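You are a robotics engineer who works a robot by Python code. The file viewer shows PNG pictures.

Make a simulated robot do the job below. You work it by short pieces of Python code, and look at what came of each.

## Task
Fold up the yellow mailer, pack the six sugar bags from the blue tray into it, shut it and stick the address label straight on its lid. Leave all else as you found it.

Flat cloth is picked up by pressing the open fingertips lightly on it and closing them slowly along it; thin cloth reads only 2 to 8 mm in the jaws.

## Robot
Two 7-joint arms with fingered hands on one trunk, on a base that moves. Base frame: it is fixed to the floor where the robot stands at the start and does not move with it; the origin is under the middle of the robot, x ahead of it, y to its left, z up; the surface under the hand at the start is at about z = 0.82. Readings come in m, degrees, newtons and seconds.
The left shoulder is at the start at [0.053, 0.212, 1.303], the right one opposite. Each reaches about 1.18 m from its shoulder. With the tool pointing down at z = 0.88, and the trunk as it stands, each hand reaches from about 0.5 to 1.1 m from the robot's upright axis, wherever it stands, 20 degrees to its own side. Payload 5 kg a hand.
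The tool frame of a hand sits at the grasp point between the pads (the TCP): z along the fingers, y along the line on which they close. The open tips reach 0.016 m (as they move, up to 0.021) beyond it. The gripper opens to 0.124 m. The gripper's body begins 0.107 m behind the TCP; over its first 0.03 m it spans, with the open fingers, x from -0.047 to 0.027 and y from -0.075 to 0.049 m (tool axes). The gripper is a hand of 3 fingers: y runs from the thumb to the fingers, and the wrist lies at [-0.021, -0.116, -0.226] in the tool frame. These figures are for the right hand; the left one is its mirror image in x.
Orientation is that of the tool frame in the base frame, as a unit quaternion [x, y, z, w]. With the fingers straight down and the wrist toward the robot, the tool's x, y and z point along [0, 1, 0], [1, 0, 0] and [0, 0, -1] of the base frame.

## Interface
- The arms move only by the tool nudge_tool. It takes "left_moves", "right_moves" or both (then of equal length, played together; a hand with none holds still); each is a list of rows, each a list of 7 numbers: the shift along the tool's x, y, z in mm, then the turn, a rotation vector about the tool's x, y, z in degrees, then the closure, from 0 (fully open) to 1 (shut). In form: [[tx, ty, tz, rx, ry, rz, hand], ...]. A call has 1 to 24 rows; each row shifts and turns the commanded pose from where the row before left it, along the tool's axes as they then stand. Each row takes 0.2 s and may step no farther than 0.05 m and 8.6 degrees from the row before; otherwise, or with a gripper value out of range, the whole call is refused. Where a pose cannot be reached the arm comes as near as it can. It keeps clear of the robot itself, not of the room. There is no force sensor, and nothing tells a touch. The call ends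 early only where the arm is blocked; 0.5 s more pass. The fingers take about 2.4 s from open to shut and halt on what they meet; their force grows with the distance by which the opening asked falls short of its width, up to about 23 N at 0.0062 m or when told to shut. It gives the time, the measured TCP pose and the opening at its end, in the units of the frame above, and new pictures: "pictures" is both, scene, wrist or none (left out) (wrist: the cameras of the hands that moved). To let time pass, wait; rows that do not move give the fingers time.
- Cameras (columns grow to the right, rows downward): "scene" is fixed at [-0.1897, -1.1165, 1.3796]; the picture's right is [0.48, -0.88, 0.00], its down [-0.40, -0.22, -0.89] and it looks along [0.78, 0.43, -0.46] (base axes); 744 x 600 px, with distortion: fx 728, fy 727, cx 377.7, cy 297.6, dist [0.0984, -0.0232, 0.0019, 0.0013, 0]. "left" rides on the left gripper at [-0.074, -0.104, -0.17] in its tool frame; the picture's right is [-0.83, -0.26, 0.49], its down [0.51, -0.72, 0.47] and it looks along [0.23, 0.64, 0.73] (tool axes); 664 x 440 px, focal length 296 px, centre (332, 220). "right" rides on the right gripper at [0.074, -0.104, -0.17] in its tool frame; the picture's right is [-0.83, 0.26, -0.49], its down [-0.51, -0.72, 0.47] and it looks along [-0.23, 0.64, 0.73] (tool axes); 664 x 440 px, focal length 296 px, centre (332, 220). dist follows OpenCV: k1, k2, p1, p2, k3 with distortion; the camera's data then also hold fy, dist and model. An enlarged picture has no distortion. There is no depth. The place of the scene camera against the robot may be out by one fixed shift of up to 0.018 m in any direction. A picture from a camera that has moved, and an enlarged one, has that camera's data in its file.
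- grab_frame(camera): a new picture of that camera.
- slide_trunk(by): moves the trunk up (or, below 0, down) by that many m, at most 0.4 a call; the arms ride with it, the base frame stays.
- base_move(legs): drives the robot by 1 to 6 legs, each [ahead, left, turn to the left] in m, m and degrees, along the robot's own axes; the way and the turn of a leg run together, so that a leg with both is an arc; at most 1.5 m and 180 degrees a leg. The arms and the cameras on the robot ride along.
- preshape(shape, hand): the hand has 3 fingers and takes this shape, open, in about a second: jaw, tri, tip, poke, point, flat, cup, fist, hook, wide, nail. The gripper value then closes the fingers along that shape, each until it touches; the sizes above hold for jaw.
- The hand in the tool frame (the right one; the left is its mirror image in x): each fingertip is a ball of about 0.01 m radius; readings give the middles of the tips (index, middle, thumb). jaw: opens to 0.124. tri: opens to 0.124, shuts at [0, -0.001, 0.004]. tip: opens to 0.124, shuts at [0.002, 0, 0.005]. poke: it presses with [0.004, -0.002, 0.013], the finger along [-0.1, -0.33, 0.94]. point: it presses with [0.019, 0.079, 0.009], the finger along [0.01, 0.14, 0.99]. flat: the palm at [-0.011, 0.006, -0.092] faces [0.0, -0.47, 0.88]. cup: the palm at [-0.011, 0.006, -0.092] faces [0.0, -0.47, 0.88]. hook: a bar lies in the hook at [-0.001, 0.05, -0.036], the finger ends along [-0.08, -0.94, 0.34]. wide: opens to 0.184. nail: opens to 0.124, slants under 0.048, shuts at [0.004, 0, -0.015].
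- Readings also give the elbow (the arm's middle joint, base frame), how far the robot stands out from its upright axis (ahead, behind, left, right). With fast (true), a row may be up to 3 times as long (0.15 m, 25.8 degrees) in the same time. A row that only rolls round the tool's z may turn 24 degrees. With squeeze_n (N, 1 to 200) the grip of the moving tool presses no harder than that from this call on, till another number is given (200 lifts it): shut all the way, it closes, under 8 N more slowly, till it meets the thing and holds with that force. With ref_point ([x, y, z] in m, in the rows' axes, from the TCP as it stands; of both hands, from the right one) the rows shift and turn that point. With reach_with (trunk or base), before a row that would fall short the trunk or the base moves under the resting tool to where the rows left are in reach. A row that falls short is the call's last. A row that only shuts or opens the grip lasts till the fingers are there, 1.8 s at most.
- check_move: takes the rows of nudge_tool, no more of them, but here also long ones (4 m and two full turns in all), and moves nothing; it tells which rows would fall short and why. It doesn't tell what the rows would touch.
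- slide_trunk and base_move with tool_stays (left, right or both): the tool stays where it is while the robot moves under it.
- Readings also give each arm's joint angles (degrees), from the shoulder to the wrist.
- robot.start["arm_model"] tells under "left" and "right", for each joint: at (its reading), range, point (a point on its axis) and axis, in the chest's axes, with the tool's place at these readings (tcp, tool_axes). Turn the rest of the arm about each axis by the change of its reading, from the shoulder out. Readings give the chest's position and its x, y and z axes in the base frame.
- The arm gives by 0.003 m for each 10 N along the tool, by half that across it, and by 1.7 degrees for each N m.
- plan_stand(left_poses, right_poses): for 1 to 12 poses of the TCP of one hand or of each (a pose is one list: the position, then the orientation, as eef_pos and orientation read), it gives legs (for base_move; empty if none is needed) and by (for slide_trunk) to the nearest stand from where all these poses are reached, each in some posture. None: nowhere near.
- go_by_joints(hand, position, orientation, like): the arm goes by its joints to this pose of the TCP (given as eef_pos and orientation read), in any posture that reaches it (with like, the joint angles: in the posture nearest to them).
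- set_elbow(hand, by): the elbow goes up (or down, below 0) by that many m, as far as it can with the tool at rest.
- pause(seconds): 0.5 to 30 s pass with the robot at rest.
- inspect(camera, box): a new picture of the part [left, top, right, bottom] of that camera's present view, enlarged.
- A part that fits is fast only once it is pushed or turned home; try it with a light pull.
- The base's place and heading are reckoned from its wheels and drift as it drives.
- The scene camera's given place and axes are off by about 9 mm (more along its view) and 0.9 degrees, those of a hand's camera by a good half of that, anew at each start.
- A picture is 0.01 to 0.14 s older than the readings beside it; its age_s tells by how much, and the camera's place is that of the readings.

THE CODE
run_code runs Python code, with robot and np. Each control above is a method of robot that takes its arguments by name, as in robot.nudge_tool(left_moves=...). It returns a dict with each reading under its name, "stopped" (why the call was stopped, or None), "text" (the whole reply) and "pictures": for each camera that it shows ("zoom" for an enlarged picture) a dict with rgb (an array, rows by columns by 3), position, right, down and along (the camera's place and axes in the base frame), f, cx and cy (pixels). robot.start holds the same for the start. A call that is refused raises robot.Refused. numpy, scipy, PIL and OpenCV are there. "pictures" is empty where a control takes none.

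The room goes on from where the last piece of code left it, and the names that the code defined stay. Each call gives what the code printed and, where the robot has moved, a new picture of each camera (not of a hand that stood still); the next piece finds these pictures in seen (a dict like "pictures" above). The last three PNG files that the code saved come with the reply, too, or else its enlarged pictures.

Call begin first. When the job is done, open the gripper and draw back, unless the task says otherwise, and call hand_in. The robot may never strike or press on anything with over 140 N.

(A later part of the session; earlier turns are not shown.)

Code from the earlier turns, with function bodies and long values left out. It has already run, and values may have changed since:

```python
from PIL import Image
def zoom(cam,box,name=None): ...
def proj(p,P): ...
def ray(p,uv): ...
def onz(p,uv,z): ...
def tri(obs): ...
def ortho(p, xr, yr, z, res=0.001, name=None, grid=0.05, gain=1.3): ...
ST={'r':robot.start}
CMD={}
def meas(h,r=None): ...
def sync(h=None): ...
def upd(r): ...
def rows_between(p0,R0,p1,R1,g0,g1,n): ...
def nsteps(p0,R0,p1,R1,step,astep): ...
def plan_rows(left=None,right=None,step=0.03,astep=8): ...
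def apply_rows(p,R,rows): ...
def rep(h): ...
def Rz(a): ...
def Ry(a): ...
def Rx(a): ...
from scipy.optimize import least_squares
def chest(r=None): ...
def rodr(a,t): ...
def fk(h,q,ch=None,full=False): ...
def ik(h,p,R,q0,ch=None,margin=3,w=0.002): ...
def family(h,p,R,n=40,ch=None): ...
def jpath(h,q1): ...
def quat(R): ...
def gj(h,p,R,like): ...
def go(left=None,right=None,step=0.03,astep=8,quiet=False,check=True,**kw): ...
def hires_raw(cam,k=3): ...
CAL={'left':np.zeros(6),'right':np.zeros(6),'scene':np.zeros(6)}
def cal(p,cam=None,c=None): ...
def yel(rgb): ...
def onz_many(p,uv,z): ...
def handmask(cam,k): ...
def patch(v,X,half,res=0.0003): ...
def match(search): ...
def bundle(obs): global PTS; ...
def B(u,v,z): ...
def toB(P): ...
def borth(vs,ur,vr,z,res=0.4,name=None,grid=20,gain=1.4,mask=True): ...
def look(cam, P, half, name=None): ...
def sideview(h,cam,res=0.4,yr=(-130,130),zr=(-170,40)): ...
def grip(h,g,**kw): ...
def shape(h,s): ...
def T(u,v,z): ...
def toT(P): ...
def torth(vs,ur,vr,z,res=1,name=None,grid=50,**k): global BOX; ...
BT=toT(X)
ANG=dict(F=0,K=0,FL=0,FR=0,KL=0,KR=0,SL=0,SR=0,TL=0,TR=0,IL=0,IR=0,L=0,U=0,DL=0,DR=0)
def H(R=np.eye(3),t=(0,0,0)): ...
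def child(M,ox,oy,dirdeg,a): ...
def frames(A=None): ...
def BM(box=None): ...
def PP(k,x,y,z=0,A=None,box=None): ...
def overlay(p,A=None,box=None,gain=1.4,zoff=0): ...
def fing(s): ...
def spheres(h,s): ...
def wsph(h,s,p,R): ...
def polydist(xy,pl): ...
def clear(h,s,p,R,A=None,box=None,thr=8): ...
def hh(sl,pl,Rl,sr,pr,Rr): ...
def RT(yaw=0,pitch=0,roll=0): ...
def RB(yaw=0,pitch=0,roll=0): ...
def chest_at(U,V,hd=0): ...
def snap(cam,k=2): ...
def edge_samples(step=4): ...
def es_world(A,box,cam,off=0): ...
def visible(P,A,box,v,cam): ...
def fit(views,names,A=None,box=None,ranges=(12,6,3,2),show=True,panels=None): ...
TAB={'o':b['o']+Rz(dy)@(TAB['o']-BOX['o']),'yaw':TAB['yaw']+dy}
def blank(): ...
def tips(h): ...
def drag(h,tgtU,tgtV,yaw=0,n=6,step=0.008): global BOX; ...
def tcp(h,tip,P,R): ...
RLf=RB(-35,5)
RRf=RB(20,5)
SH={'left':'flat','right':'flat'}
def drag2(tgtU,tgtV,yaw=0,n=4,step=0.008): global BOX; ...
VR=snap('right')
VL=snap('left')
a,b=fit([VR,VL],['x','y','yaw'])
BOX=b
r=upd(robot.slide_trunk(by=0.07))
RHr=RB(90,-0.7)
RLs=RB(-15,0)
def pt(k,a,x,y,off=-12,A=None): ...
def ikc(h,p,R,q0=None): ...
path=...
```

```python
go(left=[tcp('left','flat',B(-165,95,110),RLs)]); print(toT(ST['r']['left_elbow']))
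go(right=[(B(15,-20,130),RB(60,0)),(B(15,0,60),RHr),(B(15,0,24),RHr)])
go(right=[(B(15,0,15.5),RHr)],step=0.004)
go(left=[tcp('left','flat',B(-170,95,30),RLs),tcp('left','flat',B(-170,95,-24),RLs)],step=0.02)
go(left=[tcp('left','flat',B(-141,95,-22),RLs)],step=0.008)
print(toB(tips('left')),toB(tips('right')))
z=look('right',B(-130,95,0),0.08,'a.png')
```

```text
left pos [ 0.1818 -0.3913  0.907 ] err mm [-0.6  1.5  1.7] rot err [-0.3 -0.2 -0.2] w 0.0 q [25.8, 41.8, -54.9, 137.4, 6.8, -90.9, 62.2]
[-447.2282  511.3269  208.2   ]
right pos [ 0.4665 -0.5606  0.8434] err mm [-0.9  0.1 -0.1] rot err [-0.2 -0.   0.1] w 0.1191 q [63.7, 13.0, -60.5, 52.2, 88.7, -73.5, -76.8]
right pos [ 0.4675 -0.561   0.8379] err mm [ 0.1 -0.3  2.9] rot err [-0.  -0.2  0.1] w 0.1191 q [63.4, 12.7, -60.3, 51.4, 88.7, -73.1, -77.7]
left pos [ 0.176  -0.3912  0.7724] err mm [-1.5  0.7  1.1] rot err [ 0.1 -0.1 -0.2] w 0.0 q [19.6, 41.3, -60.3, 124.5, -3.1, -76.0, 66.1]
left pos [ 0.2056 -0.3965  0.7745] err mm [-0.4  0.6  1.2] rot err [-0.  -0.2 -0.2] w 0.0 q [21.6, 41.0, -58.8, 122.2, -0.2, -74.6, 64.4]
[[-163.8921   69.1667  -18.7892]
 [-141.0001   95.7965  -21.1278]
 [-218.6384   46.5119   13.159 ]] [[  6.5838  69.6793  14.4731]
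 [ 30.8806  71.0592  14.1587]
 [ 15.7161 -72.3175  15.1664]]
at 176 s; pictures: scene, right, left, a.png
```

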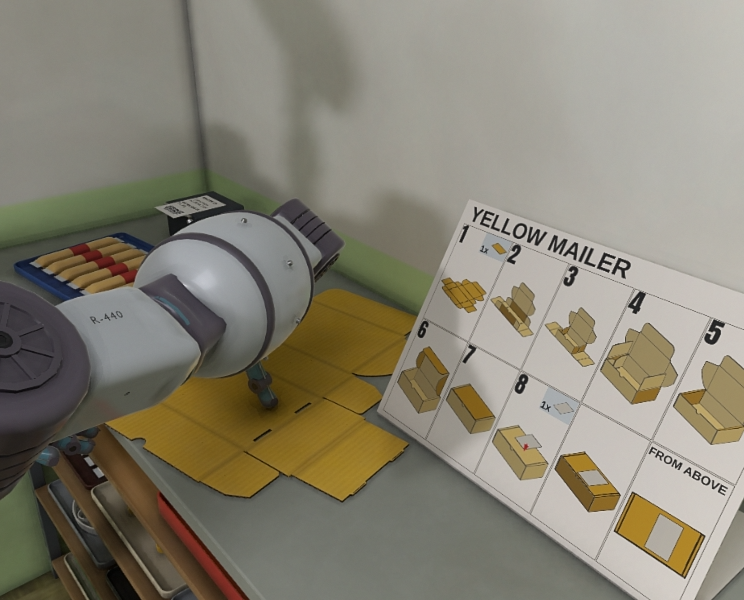

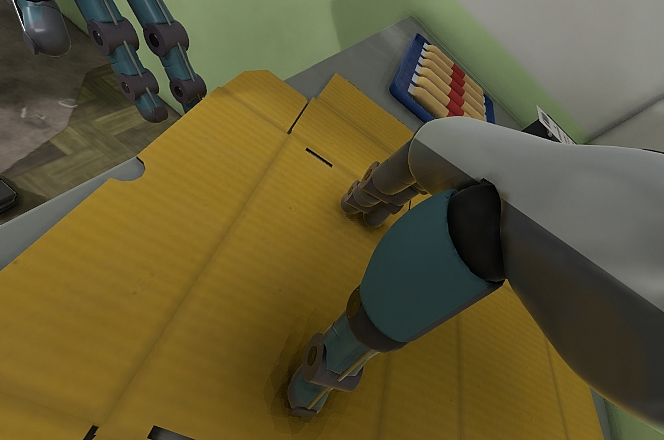

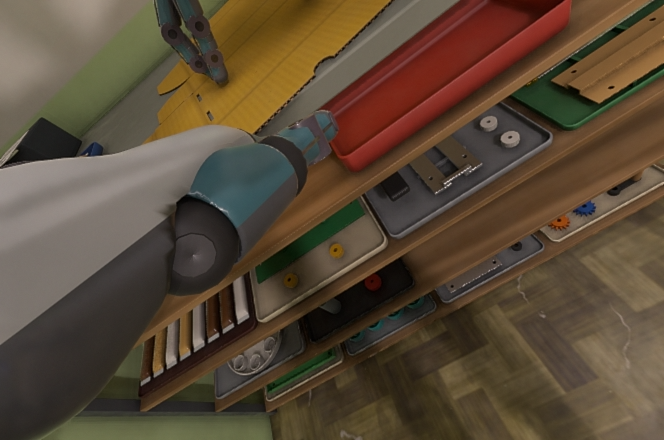

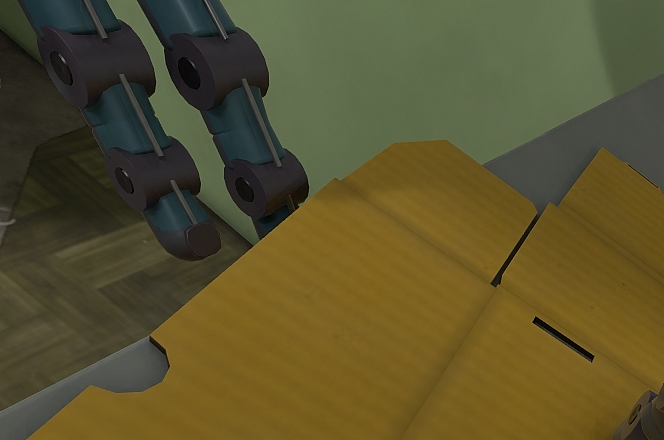

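```python
path=[B(-138,95,-20),B(-138,95,-8)]+[pt('F',a,r_,-95) for a,r_ in[(12,66),(20,62),(30,57),(45,55),(60,55)]]
go(left=[tcp('left','flat',P,RLs) for P in path],step=0.006)
print(toB(tips('left'))[1],toB(path[-1]))
VR=snap('right'); a,b=fit([VR],['x','y','yaw','F'],A={'F':62}); Image.fromarray(overlay(VR,a,b)).save('a.png')
```

```text
left pos [ 0.2373 -0.403   0.8384] err mm [-1.3 -0.  -0. ] rot err [-0.   0.3 -0. ] w 0.0 q [26.7, 41.5, -55.6, 125.9, 7.2, -80.1, 61.3]
[-105.4366   94.5483   47.8482] [-107.8923   95.       43.1314]
fit n 114 med 0.27 T [144.   44.5   0. ] yawT 11.74 {} {'F': (38.7, 38)}
at 180 s; pictures: scene, right, left, a.png
```

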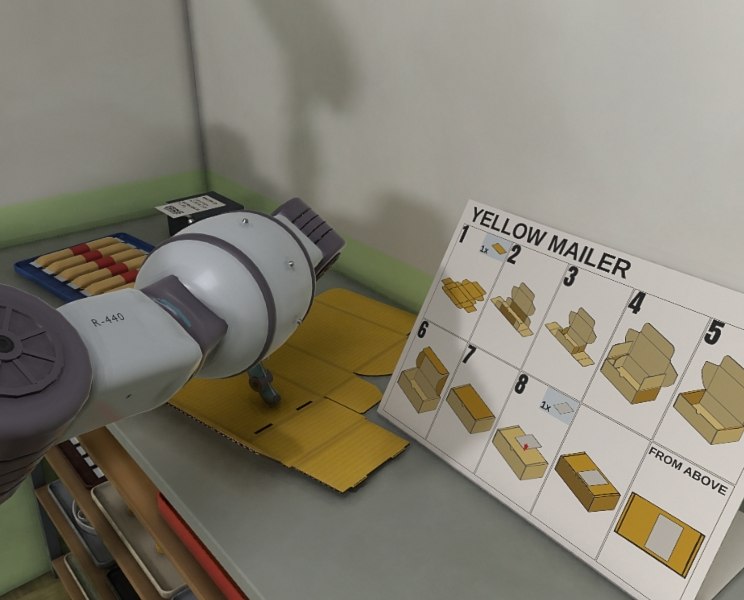

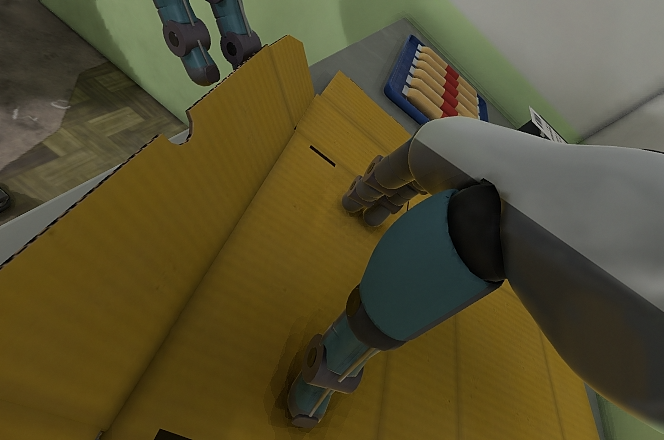

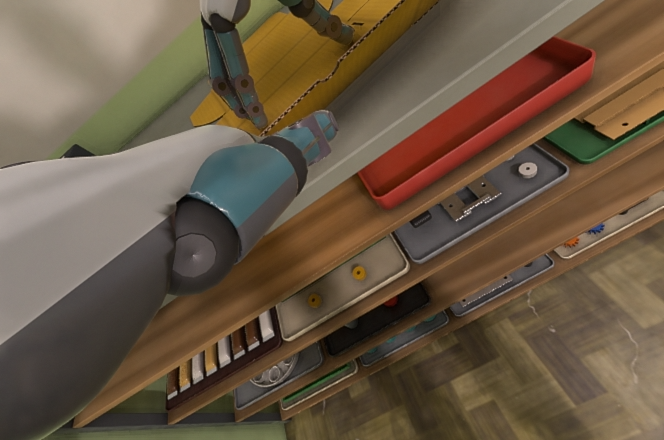

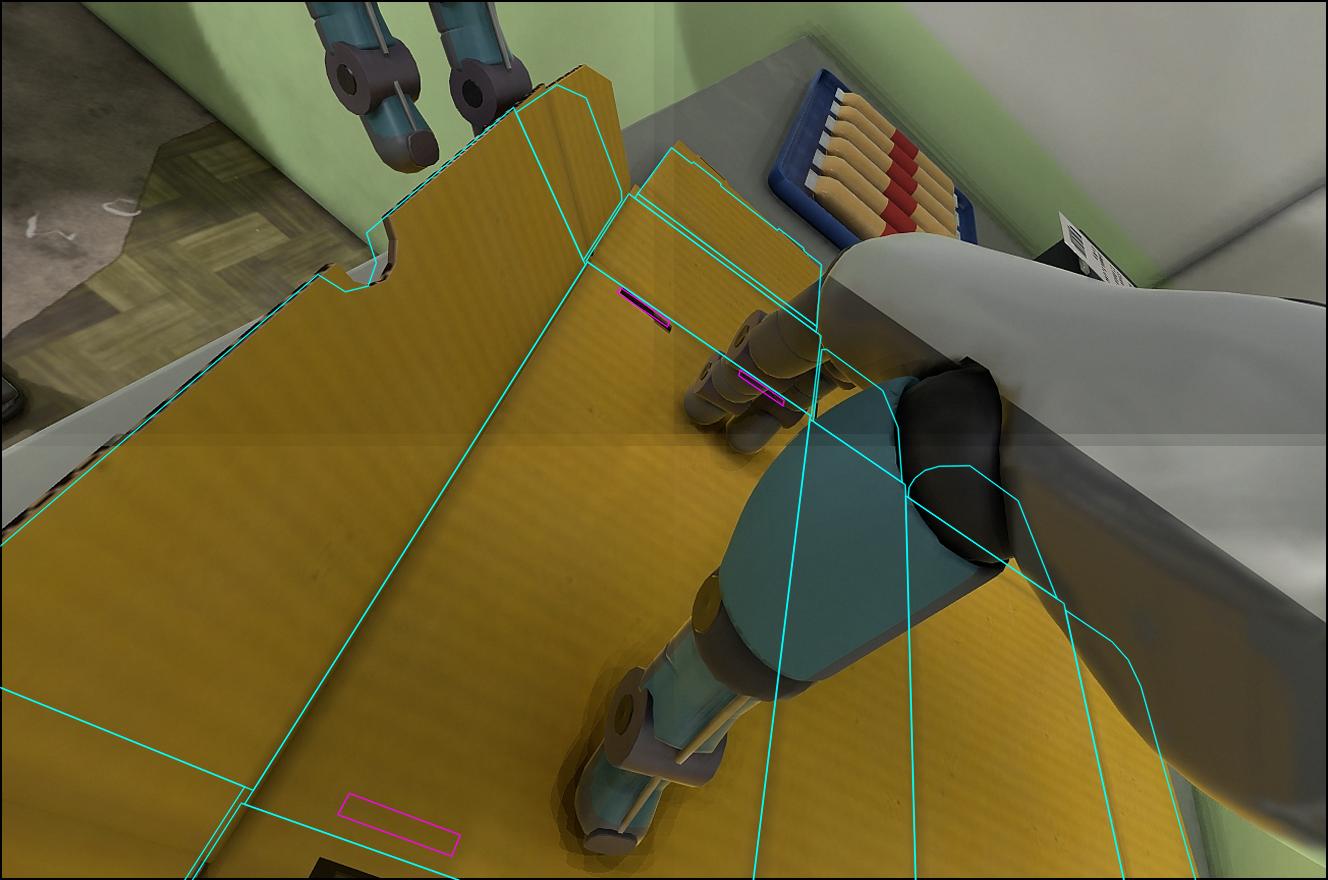

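```python
S0=dict(robot.start['pictures']['scene']); S0['cam']='scene'
box0={'o':T(145.7,31.1,0),'yaw':TAB['yaw']+12.05}
A0={k:0 for k in ANG}
corr=[(PP('IL',69.8,63.8,1.5,A0,box0),(75,348.5)),(PP('IL',69.8,-63.8,1.5,A0,box0),(148,317)),(PP('DL',62.5,-107,1.5,A0,box0),(272,294)),(PP('IR',69.8,-63.8,1.5,A0,box0),(345,500)),(PP('IR',69.8,63.8,1.5,A0,box0),(410,442.5)),
 (B(0,0,0)*0+box0['o']+Rz(box0['yaw'])@np.array([-36.5,109.2,3])/1000,(154.5,375)),(box0['o']+Rz(box0['yaw'])@np.array([36.5,109.2,3])/1000,(196.5,353.5)),(box0['o']+Rz(box0['yaw'])@np.array([-36.5,-109.2,3])/1000,(264.5,434.5)),(box0['o']+Rz(box0['yaw'])@np.array([36.5,-109.2,3])/1000,(303.5,407.5)),
 (T(*BT),(470,199.5)),(T(272,-141,2),(377.5,411))]
def f(c): 
    q=cal(S0,c=c); return np.r_[np.concatenate([proj(q,P)-uv for P,uv in corr]),c/np.array([20,20,20,2,2,2])*0.5]
s=least_squares(f,np.zeros(6),loss='soft_l1'); CAL['scene']=s.x; print(s.x,np.round(s.fun,1))
VS=snap('scene',2); VL=snap('left')
a,b=fit([VR,VS,VL],['x','y','z','yaw','pitch','roll','F'],A={'F':55},ranges=(16,12,6,3,2))
Image.fromarray(overlay(VR,a,b)).save('a.png');Image.fromarray(overlay(VS,a,b)[500:1100,200:900]).save('b.png')
print(meas('right')[0]-CMD['right'][0],toB(tips('right')))
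```

```text
[ 13.3298  -7.6191 -10.8133   0.5881   1.0814   0.2598] [-0.3  0.3 -0.2 -0.3 -0.4 -0.6 -1.9 -0.5  0.2 -0.2  0.5  0.3 -0.   0.5 -0.4 -0.3  0.8 -0.4  0.   0.2  1.3  2.5  0.3 -0.2 -0.3  0.1  0.3  0.1]
fit n 456 med 0.39 T [144.5  32.2   7.1] yawT 11.27 {'pitch': np.float64(1.3), 'roll': np.float64(0.6)} {'F': (48.3, 92)}
[ 0.0002 -0.0023  0.0062] [[  7.8994  68.777   19.5954]
 [ 33.1203  69.6304  18.4166]
 [ 14.7829 -76.5434  19.2514]]
at 180 s; pictures: a.png, b.png
```

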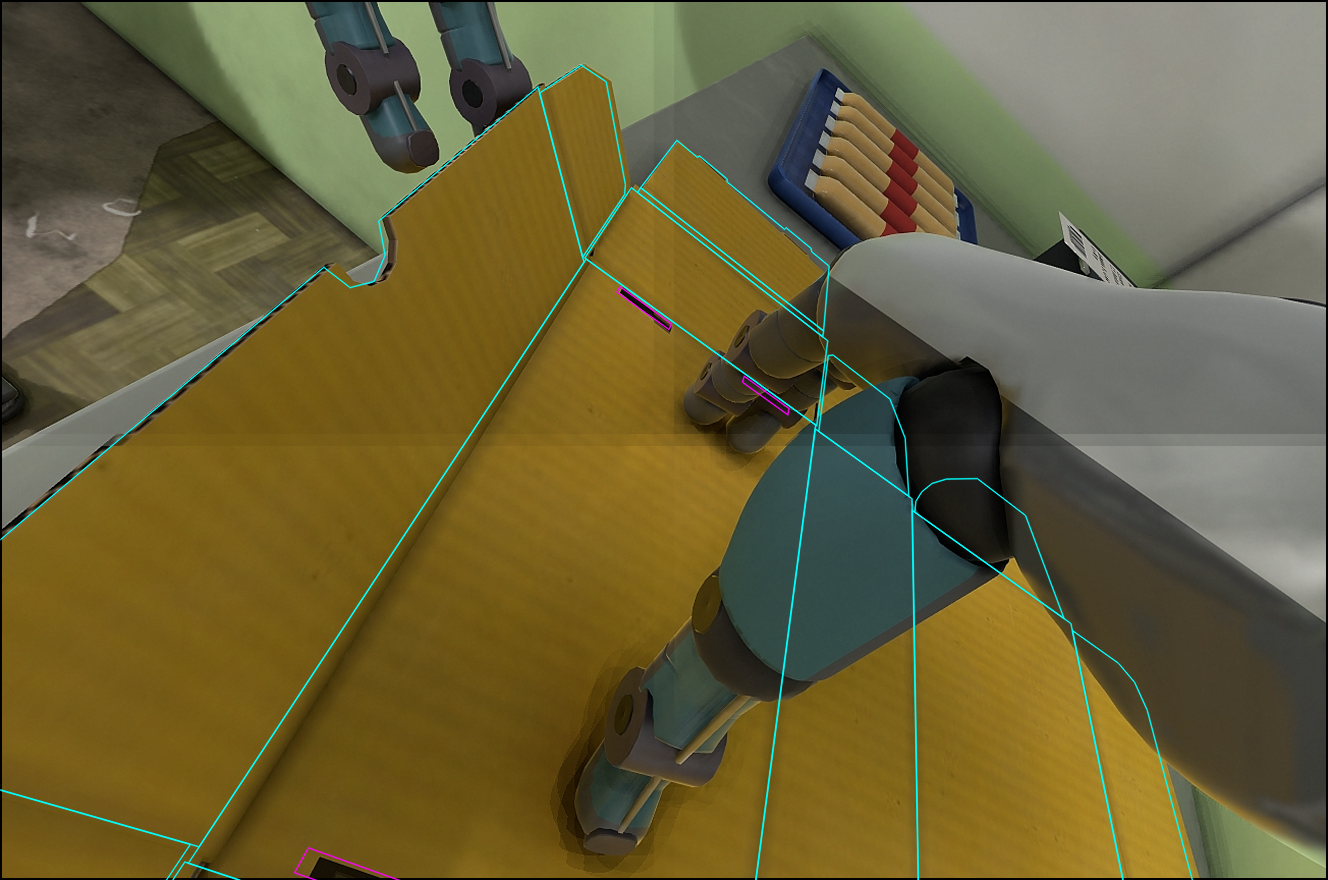

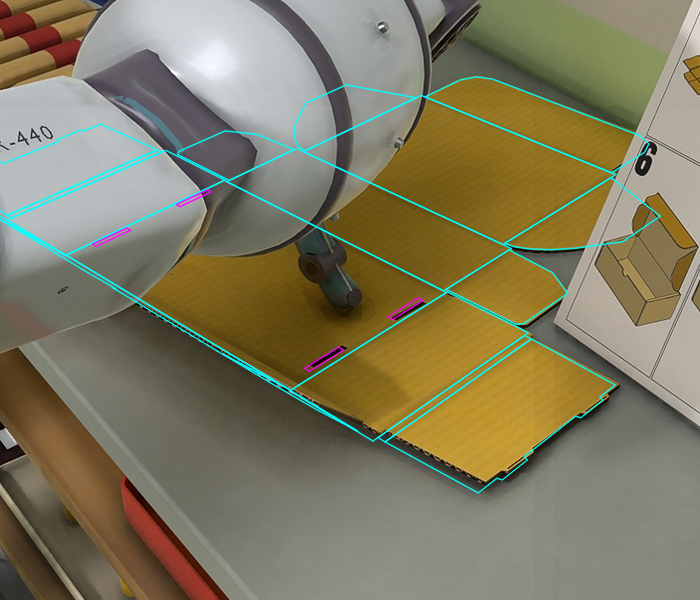

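```python
a,b=fit([VR,VS,VL],['x','y','z','yaw','pitch','roll','F','K'],A={'F':48,'K':4},box={**b,'pitch':4,'o':b['o']-[0,0,0.002]},ranges=(6,3,2))
BOX={'o':np.r_[b['o'][:2],0.8195],'yaw':b['yaw']}
go(right=[(CMD['right'][0]-[0,0,0.002],None)])
path=[pt('F',a_,r_,-85) for a_,r_ in[(70,57),(80,57),(90,57)]]
go(left=[tcp('left','flat',P,RLs) for P in path],step=0.006)
rep('right')
VR=snap('right');VS=snap('scene');VL=snap('left')
a,b=fit([VR,VS,VL],['x','y','z','yaw','pitch','F','K'],A={'F':90}); Image.fromarray(overlay(VR,a,b)).save('a.png')
```

```text
fit n 549 med 0.27 T [146.6  32.    5.7] yawT 11.71 {'pitch': np.float64(4.2), 'roll': np.float64(0.4)} {'F': (42.9, 89), 'K': (4.0, 3)}
right pos [ 0.4682 -0.5612  0.8392] err mm [ 0.8 -0.5  6.2] rot err [ 0.6 -0.6 -0.5] w 0.1198 q [63.3, 12.9, -59.8, 51.9, 88.9, -72.7, -77.5]
left pos [ 0.2643 -0.4179  0.8547] err mm [-3.6  1.7  0.9] rot err [0.3 0.6 0.1] w 0.0 q [30.2, 39.8, -54.8, 123.3, 10.7, -81.2, 59.5]
right pos [ 0.4694 -0.5616  0.8418] err mm [ 2.  -0.9  8.8] rot err [ 0.6 -0.7 -0.3] w 0.1163 q [63.3, 12.8, -59.8, 51.5, 89.0, -72.8, -77.8]
fit n 474 med 0.2 T [147.8  31.    3.3] yawT 11.14 {'pitch': np.float64(2.2)} {'F': (85.2, 64), 'K': (2.2, 3)}
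at 184 s; pictures: scene, left, a.png
```

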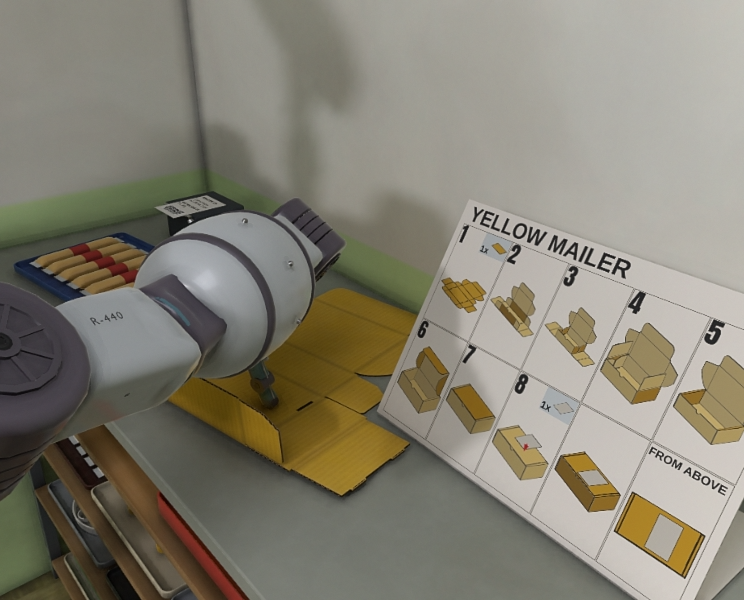

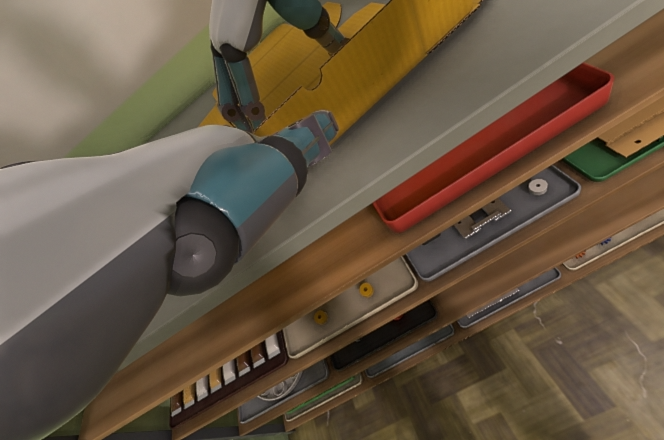

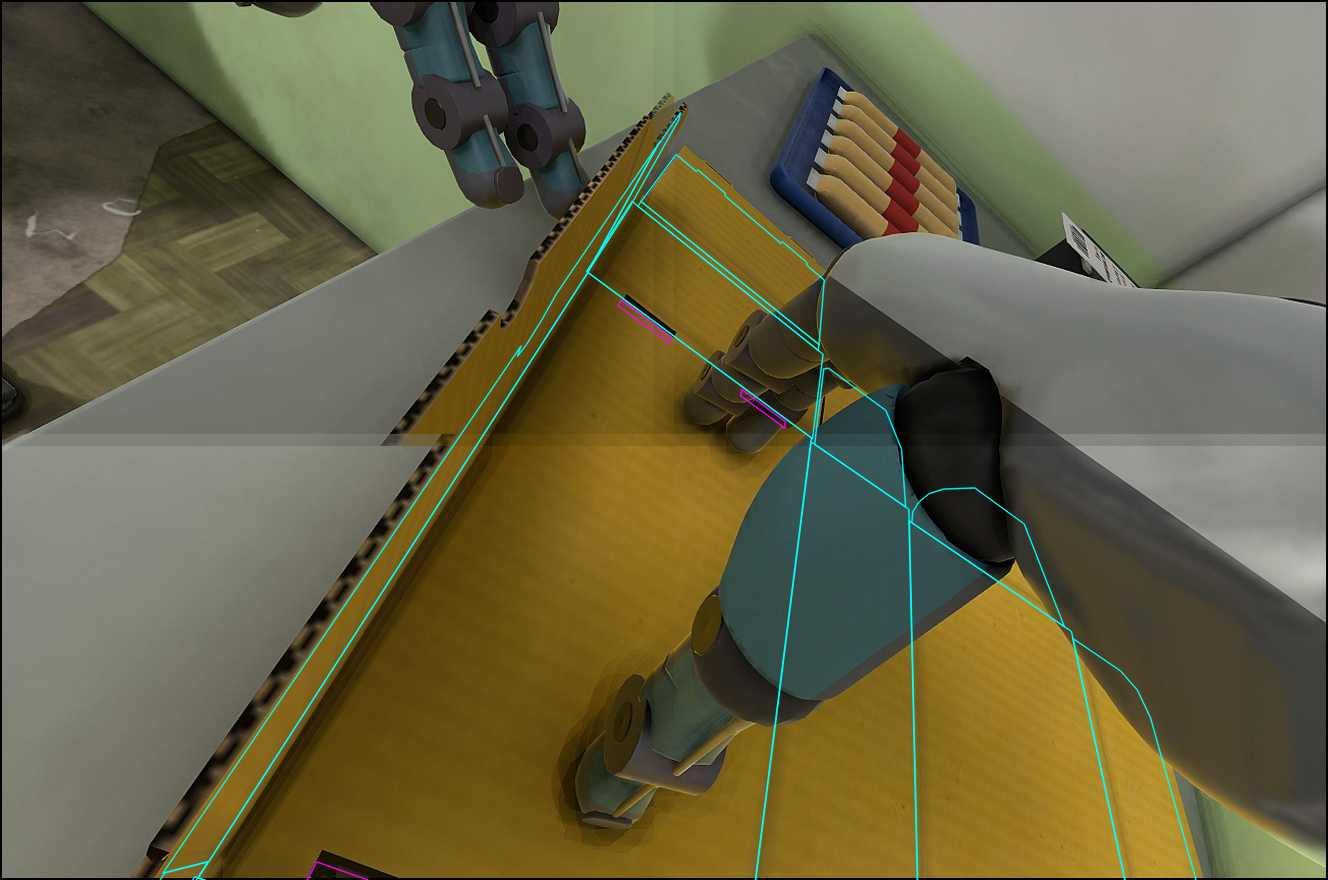

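```python
upd(robot.pause(seconds=2)); rep('left');rep('right')
VR=snap('right');VS=snap('scene');VL=snap('left')
a,b=fit([VR,VS,VL],['x','y','z','yaw','pitch','F','K'],A={'F':88})
Image.fromarray(overlay(VR,a,b)).save('a.png')
BOX={'o':np.r_[b['o'][:2],0.8195],'yaw':b['yaw']}
go(left=[tcp('left','flat',pt('F',70,57,-85),RLs)],step=0.005); upd(robot.pause(seconds=1))
VS=snap('scene');VR=snap('right');
Image.fromarray(overlay(VR,{'F':70})).save('b.png')
go(left=[tcp('left','flat',pt('F',45,57,-85),RLs)],step=0.005); upd(robot.pause(seconds=1))
VS=snap('scene');VR=snap('right');VL=snap('left'); rep('right')
Image.fromarray(overlay(VR,{'F':55})).save('c.png')
```

```text
left pos [ 0.2666 -0.4194  0.8564] err mm [-1.3  0.2  2.6] rot err [-0.   0.  -0.5] w 0.0 q [30.3, 39.9, -54.9, 123.5, 10.4, -80.7, 59.2]
right pos [ 0.4686 -0.56    0.8369] err mm [1.2 0.7 3.9] rot err [ 0.3 -0.5 -0.3] w 0.1163 q [63.2, 12.7, -60.0, 51.3, 88.8, -72.9, -77.9]
fit n 621 med 0.31 T [147.   30.9   1.3] yawT 10.73 {'pitch': np.float64(-0.2)} {'F': (85.4, 121), 'K': (-0.4, 3)}
left pos [ 0.2497 -0.4149  0.8478] err mm [-1.4  1.   1.5] rot err [-0.  -0.2 -0.3] w 0.0 q [28.5, 40.1, -55.4, 124.6, 8.2, -80.8, 60.3]
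left pos [ 0.2324 -0.4114  0.8304] err mm [-1.1  0.9  1.8] rot err [-0.  -0.2 -0.1] w 0.0 q [26.2, 40.1, -56.3, 124.8, 5.5, -79.9, 61.4]
right pos [ 0.4688 -0.56    0.8369] err mm [1.4 0.7 3.9] rot err [ 0.4 -0.5 -0.2] w 0.1144 q [63.2, 12.6, -60.0, 51.2, 88.9, -72.9, -78.0]
at 197 s; pictures: scene, right, left, a.png, b.png, c.png
```

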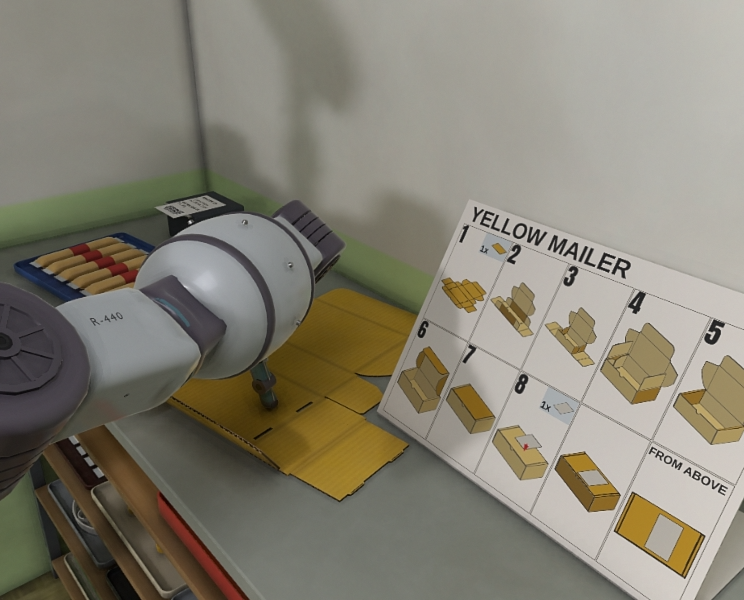

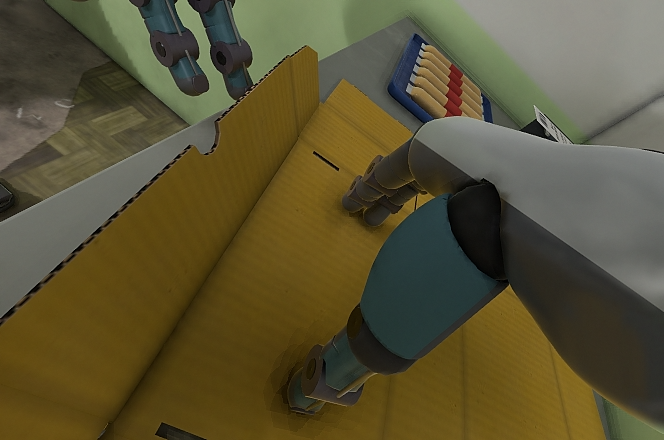

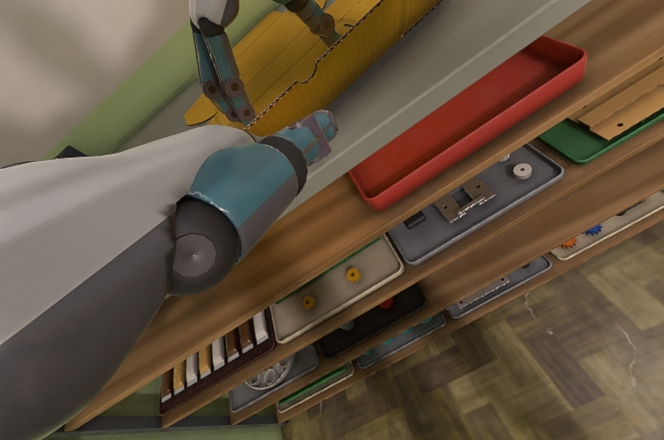

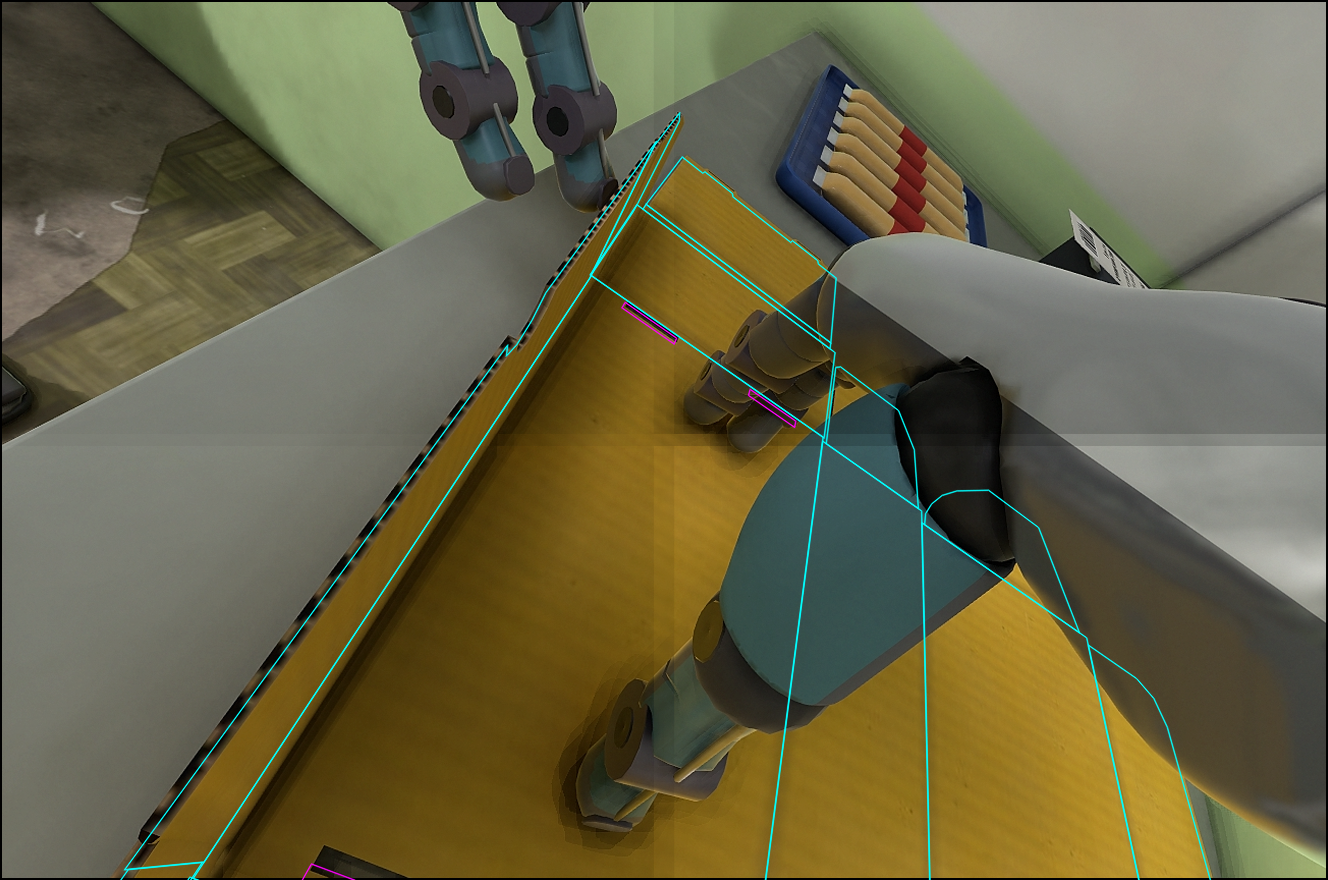

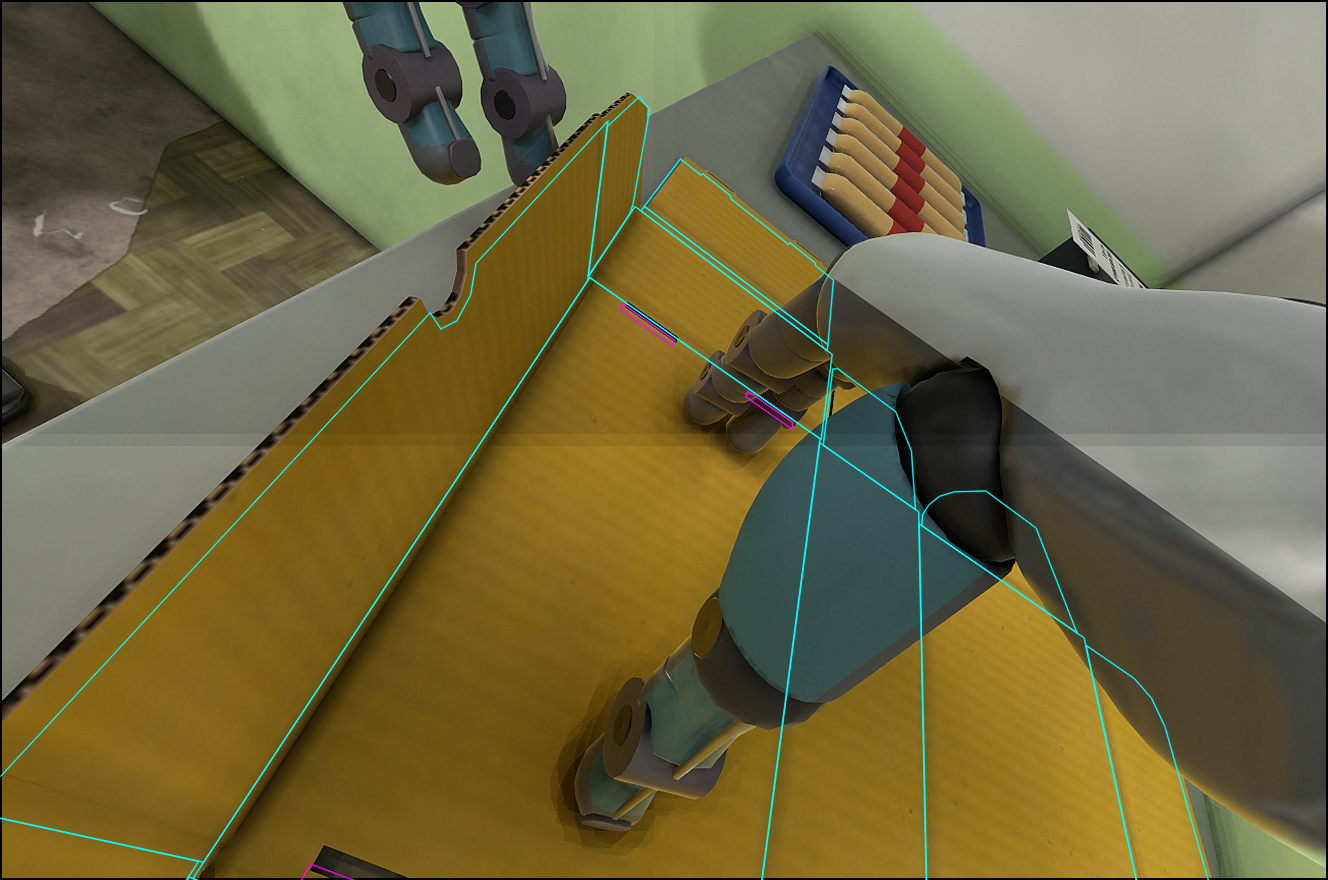

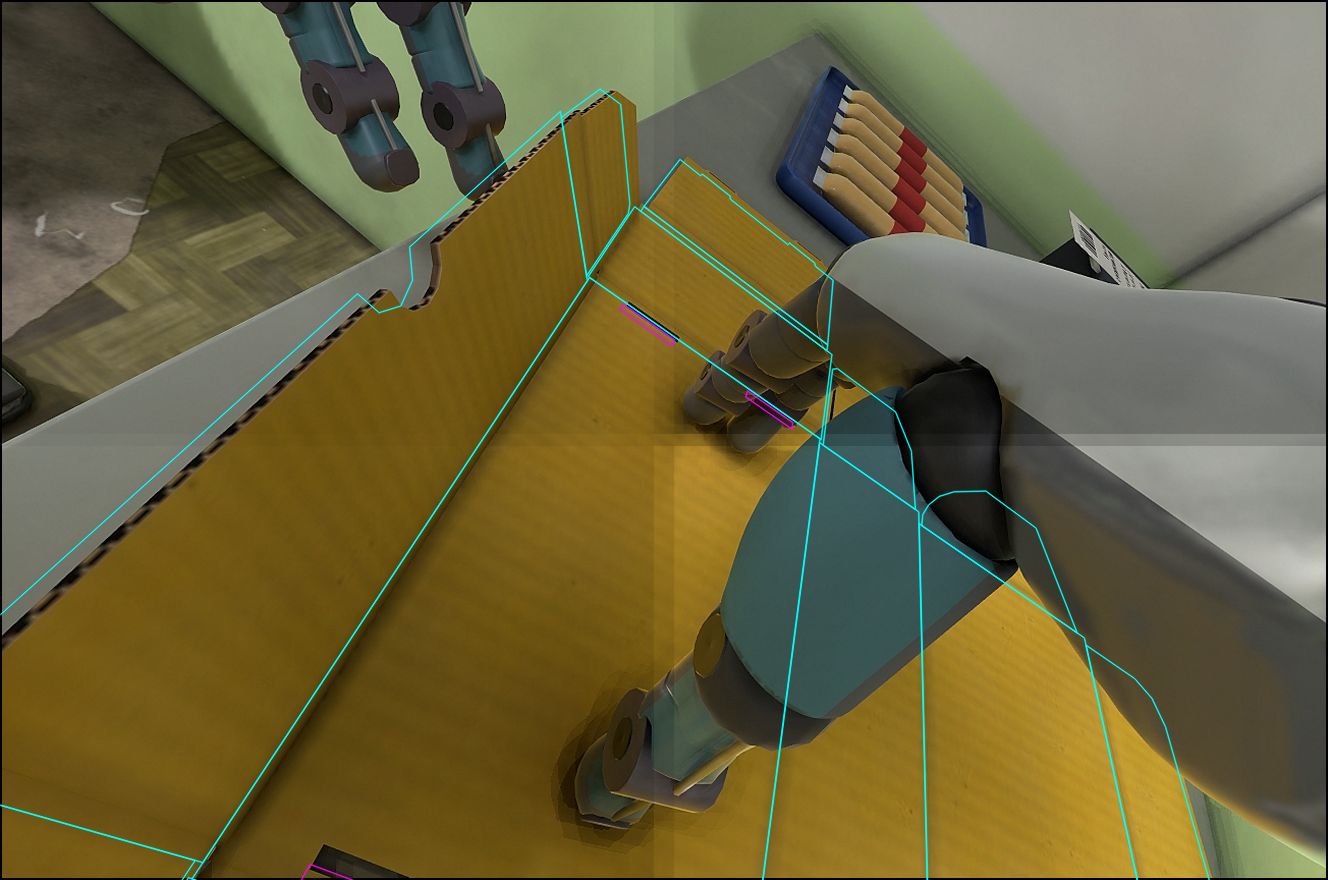

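```python
a,b=fit([VR,VS,VL],['x','y','z','yaw','F'],A={'F':59})
BOX={'o':np.r_[b['o'][:2],0.8202],'yaw':b['yaw']}
RLs=RB(-15,0)
path=[pt('F',a_,57,-75) for a_ in(55,65,75,85,95,105,115)]
go(left=[tcp('left','flat',P,RLs) for P in path],step=0.003)
rep('right'); upd(robot.pause(seconds=2)); rep('left');rep('right')
VR=snap('right');VS=snap('scene');VL=snap('left')
a,b=fit([VR,VS,VL],['x','y','z','yaw','pitch','F'],A={'F':112})
Image.fromarray(overlay(VR,a,b)).save('a.png')
go(left=[tcp('left','flat',pt('F',a_,57,-75),RLs) for a_ in (100,85,65)],step=0.005); upd(robot.pause(seconds=1))
VS=snap('scene');VR=snap('right');VL=snap('left')
a,b=fit([VR,VS,VL],['x','y','z','yaw','F'],A={'F':84})
Image.fromarray(overlay(VR,a,b)).save('b.png')
```

```text
fit n 555 med 0.27 T [148.2  33.5  -0.6] yawT 10.57 {} {'F': (56.4, 91)}
left pos [ 0.2955 -0.4299  0.8558] err mm [-0.2 -0.5  1.6] rot err [-0.1 -0.3 -0.4] w 0.0 q [32.8, 39.4, -54.4, 120.0, 13.0, -78.2, 56.6]
right pos [ 0.4685 -0.56    0.837 ] err mm [1.1 0.7 4. ] rot err [ 0.5 -0.3 -0.1] w 0.1164 q [63.3, 12.7, -60.0, 51.5, 88.8, -72.9, -77.8]
left pos [ 0.2956 -0.4299  0.8557] err mm [-0.1 -0.5  1.5] rot err [ 0.  -0.3 -0.4] w 0.0 q [32.7, 39.4, -54.4, 120.1, 12.7, -78.2, 56.7]
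right pos [ 0.4686 -0.56    0.8369] err mm [1.2 0.7 3.9] rot err [ 0.5 -0.3 -0.1] w 0.1167 q [63.3, 12.7, -60.0, 51.4, 88.9, -72.9, -77.9]
fit n 522 med 0.38 T [151.5  33.7   0.2] yawT 9.73 {'pitch': np.float64(0.1)} {'F': (109.3, 83)}
left pos [ 0.2465 -0.4183  0.8444] err mm [-2.   1.3  0.3] rot err [-0.1 -0.1 -0.2] w 0.0 q [29.0, 40.2, -56.0, 124.5, 8.7, -79.9, 59.5]
fit n 566 med 0.29 T [152.   33.7  -0.5] yawT 9.81 {} {'F': (83.6, 111)}
at 226 s; pictures: scene, left, a.png, b.png
```

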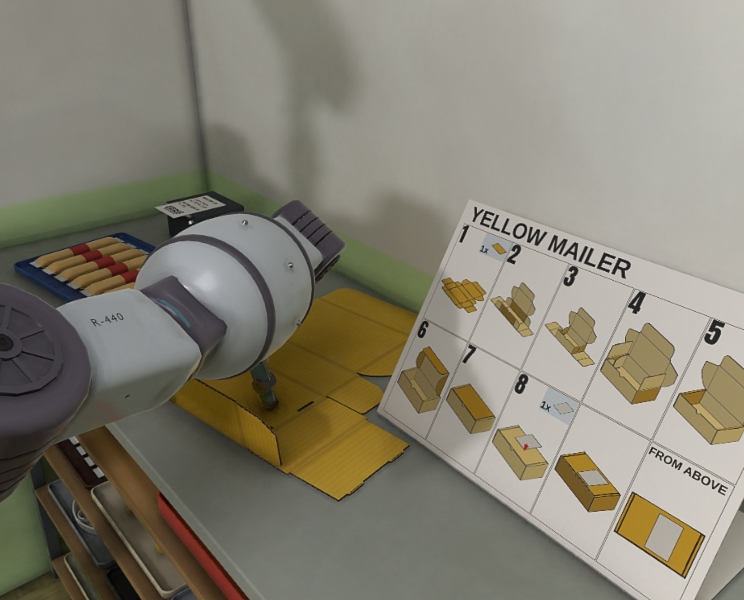

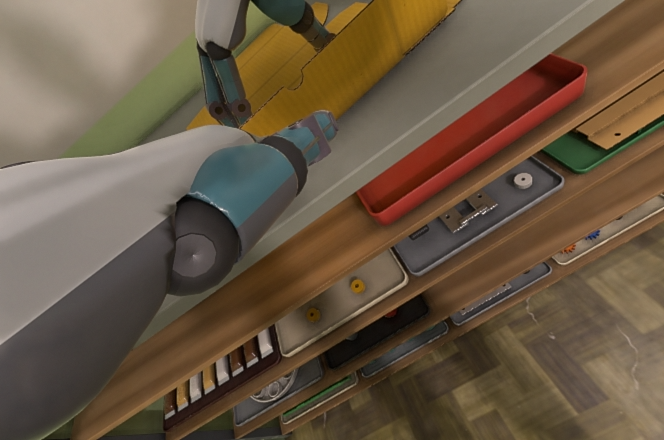

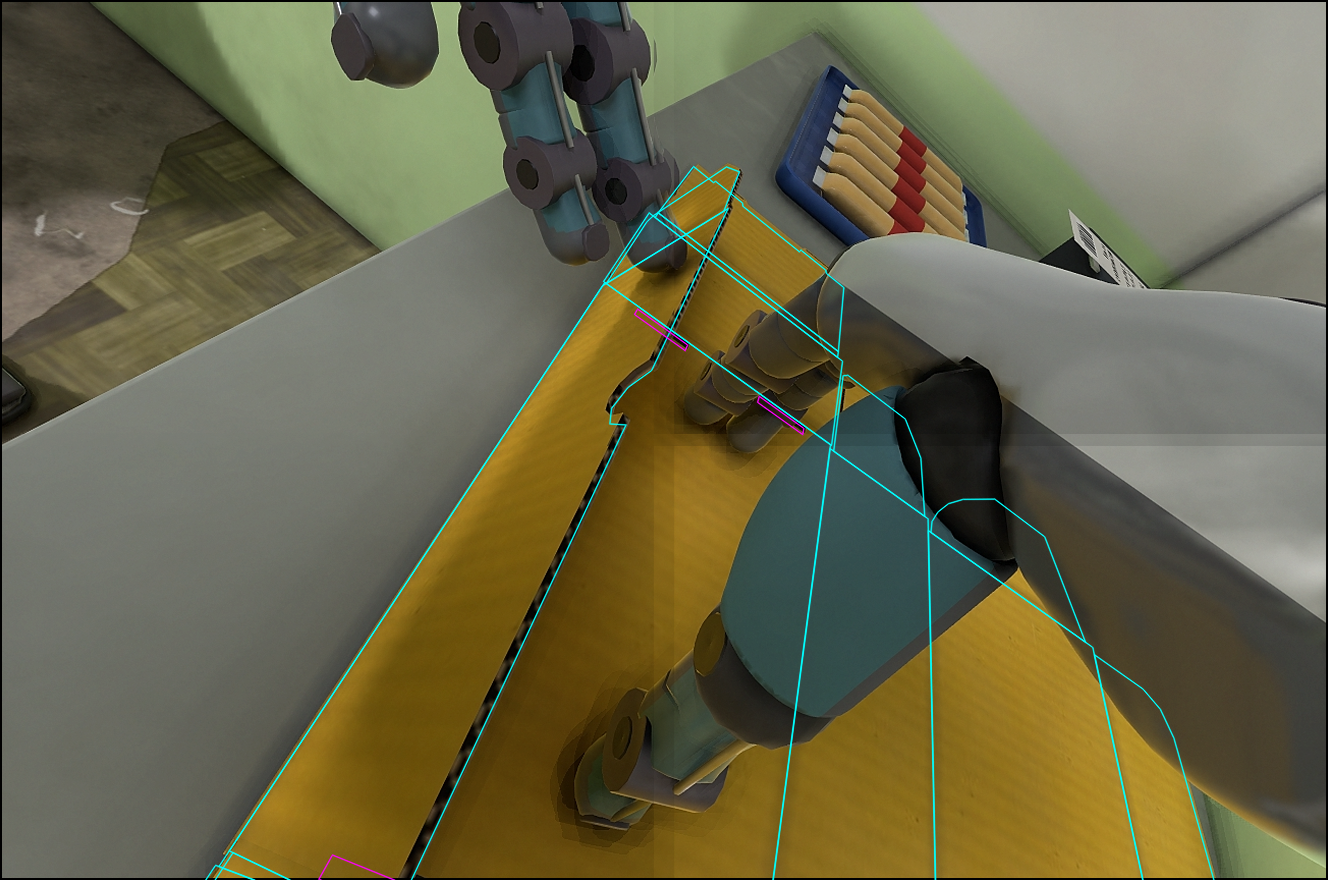

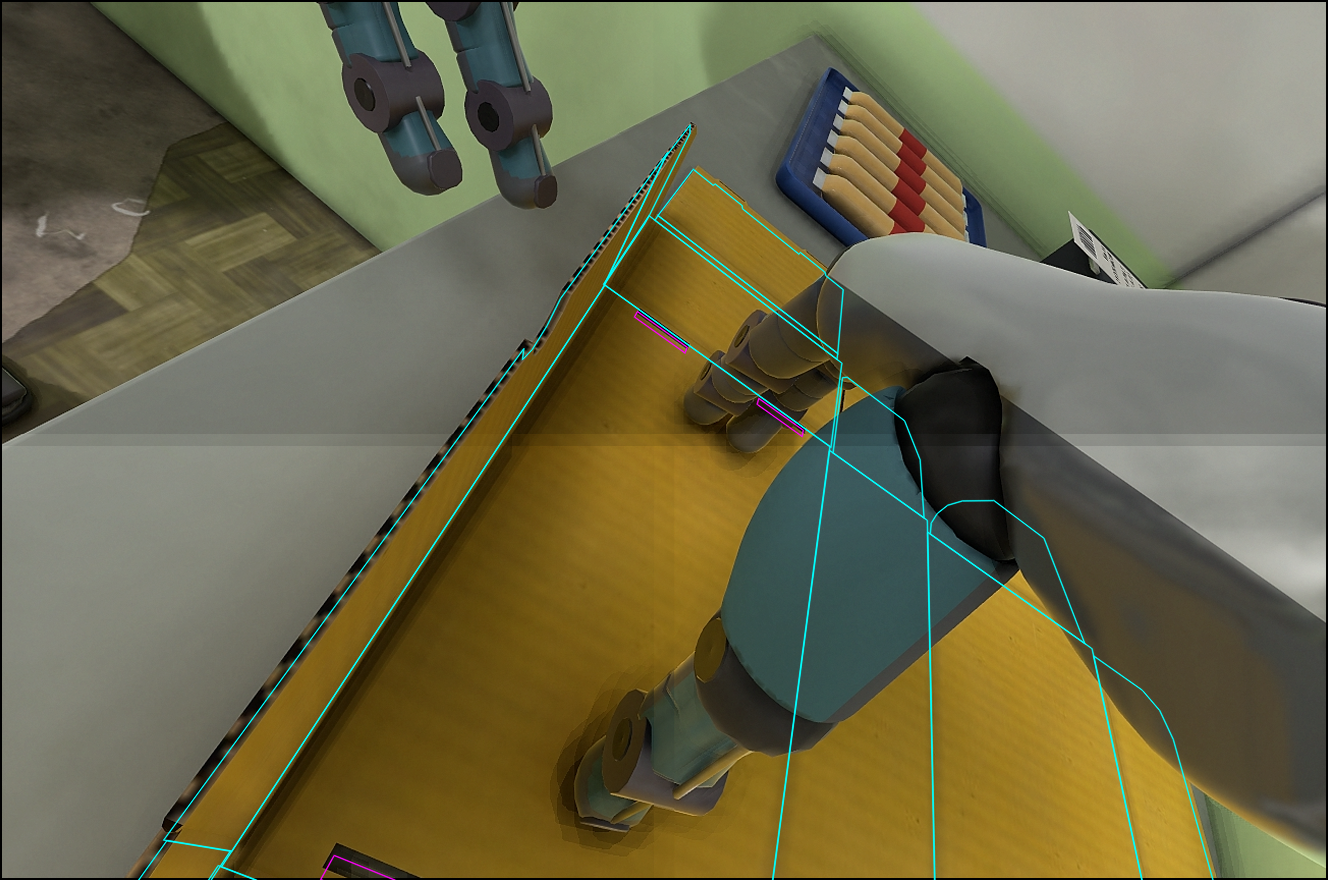

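```python
BOX={'o':np.r_[b['o'][:2],0.8198],'yaw':b['yaw']}; ANG['F']=83.6
go(left=[tcp('left','flat',B(-150,110,120),RLs)],right=[(B(15,0,130),RHr)],step=0.015)
go(right=[(B(-40,-110,140),RB(20))],left=[(B(-110,110,140),RB(-20))])
shape('left','tip');shape('right','tip')
go(left=[(B(-76,85,125),RB(-20),0.6)],right=[(B(-76,-85,125),RB(20),0.6)]); upd(robot.pause(seconds=1))
SH={'left':('tip',0.6),'right':('tip',0.6)}
print(ST['r']['left_fingertips'],ST['r']['right_fingertips'])
PL=PP('F',52,-85);PR=PP('F',52,85); print(toB(PL),toB(PR))
print(clear('left',SH['left'],PL,RB(-20),thr=15),clear('right',SH['right'],PR,RB(20),thr=15),hh(SH['left'],PL,RB(-20),SH['right'],PR,RB(20)))
VR=snap('right');VL=snap('left')
a,b=fit([VR,VL],['x','y','z','yaw','F']); blank()
```

```text
left pos [ 0.2155 -0.3752  0.9152] err mm [-1.5  0.6 -0.4] rot err [-0.1 -0.1 -0.2] w 0.0 q [28.4, 46.0, -52.9, 136.3, 12.7, -86.7, 60.7]
right pos [ 0.4787 -0.5651  0.951 ] err mm [ 0.6 -0.8  1.2] rot err [-0.  -0.2  0.1] w 0.1213 q [68.9, 15.1, -59.1, 59.0, 89.9, -78.7, -69.4]
left pos [ 0.379  -0.4299  0.9601] err mm [-0.8  0.   0.3] rot err [-0.   0.3 -0.1] w 0.0 q [43.8, 41.2, -48.8, 117.3, 29.6, -79.4, 45.2]
right pos [ 0.4014 -0.6593  0.9596] err mm [ 0.8  0.5 -0.2] rot err [ 0.2 -0.2  0.2] w 0.1213 q [56.8, 36.3, -56.3, 97.6, 46.5, -64.7, 20.9]
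left pos [ 0.4077 -0.4623  0.9448] err mm [ 0.1 -0.6  0. ] rot err [-0.   0.3 -0.1] w 0.0515 q [45.7, 36.9, -49.9, 110.6, 28.6, -77.7, 43.2]
right pos [ 0.3715 -0.6287  0.9451] err mm [ 0.6 -1.1  0.3] rot err [ 0.2 -0.2  0.2] w 0.052 q [53.8, 36.9, -56.9, 103.1, 42.6, -65.9, 25.3]
[[0.0, 0.0343, 0.0046], [0.012, -0.0036, -0.0568], [-0.0003, -0.0345, 0.0034]] [[0.0002, 0.0338, 0.0055], [-0.0126, -0.0034, -0.0568], [0.0001, -0.0358, 0.0045]]
[-75.7964  85.      53.1759] [-75.7964 -85.      53.1759]
{} {} (62.1, 'cam0', 'cam0')
fit n 725 med 0.21 T [150.8  33.7   0.6] yawT 9.7 {} {'F': (84.6, 114)}
at 238 s; pictures: scene, right, left, z.png
```

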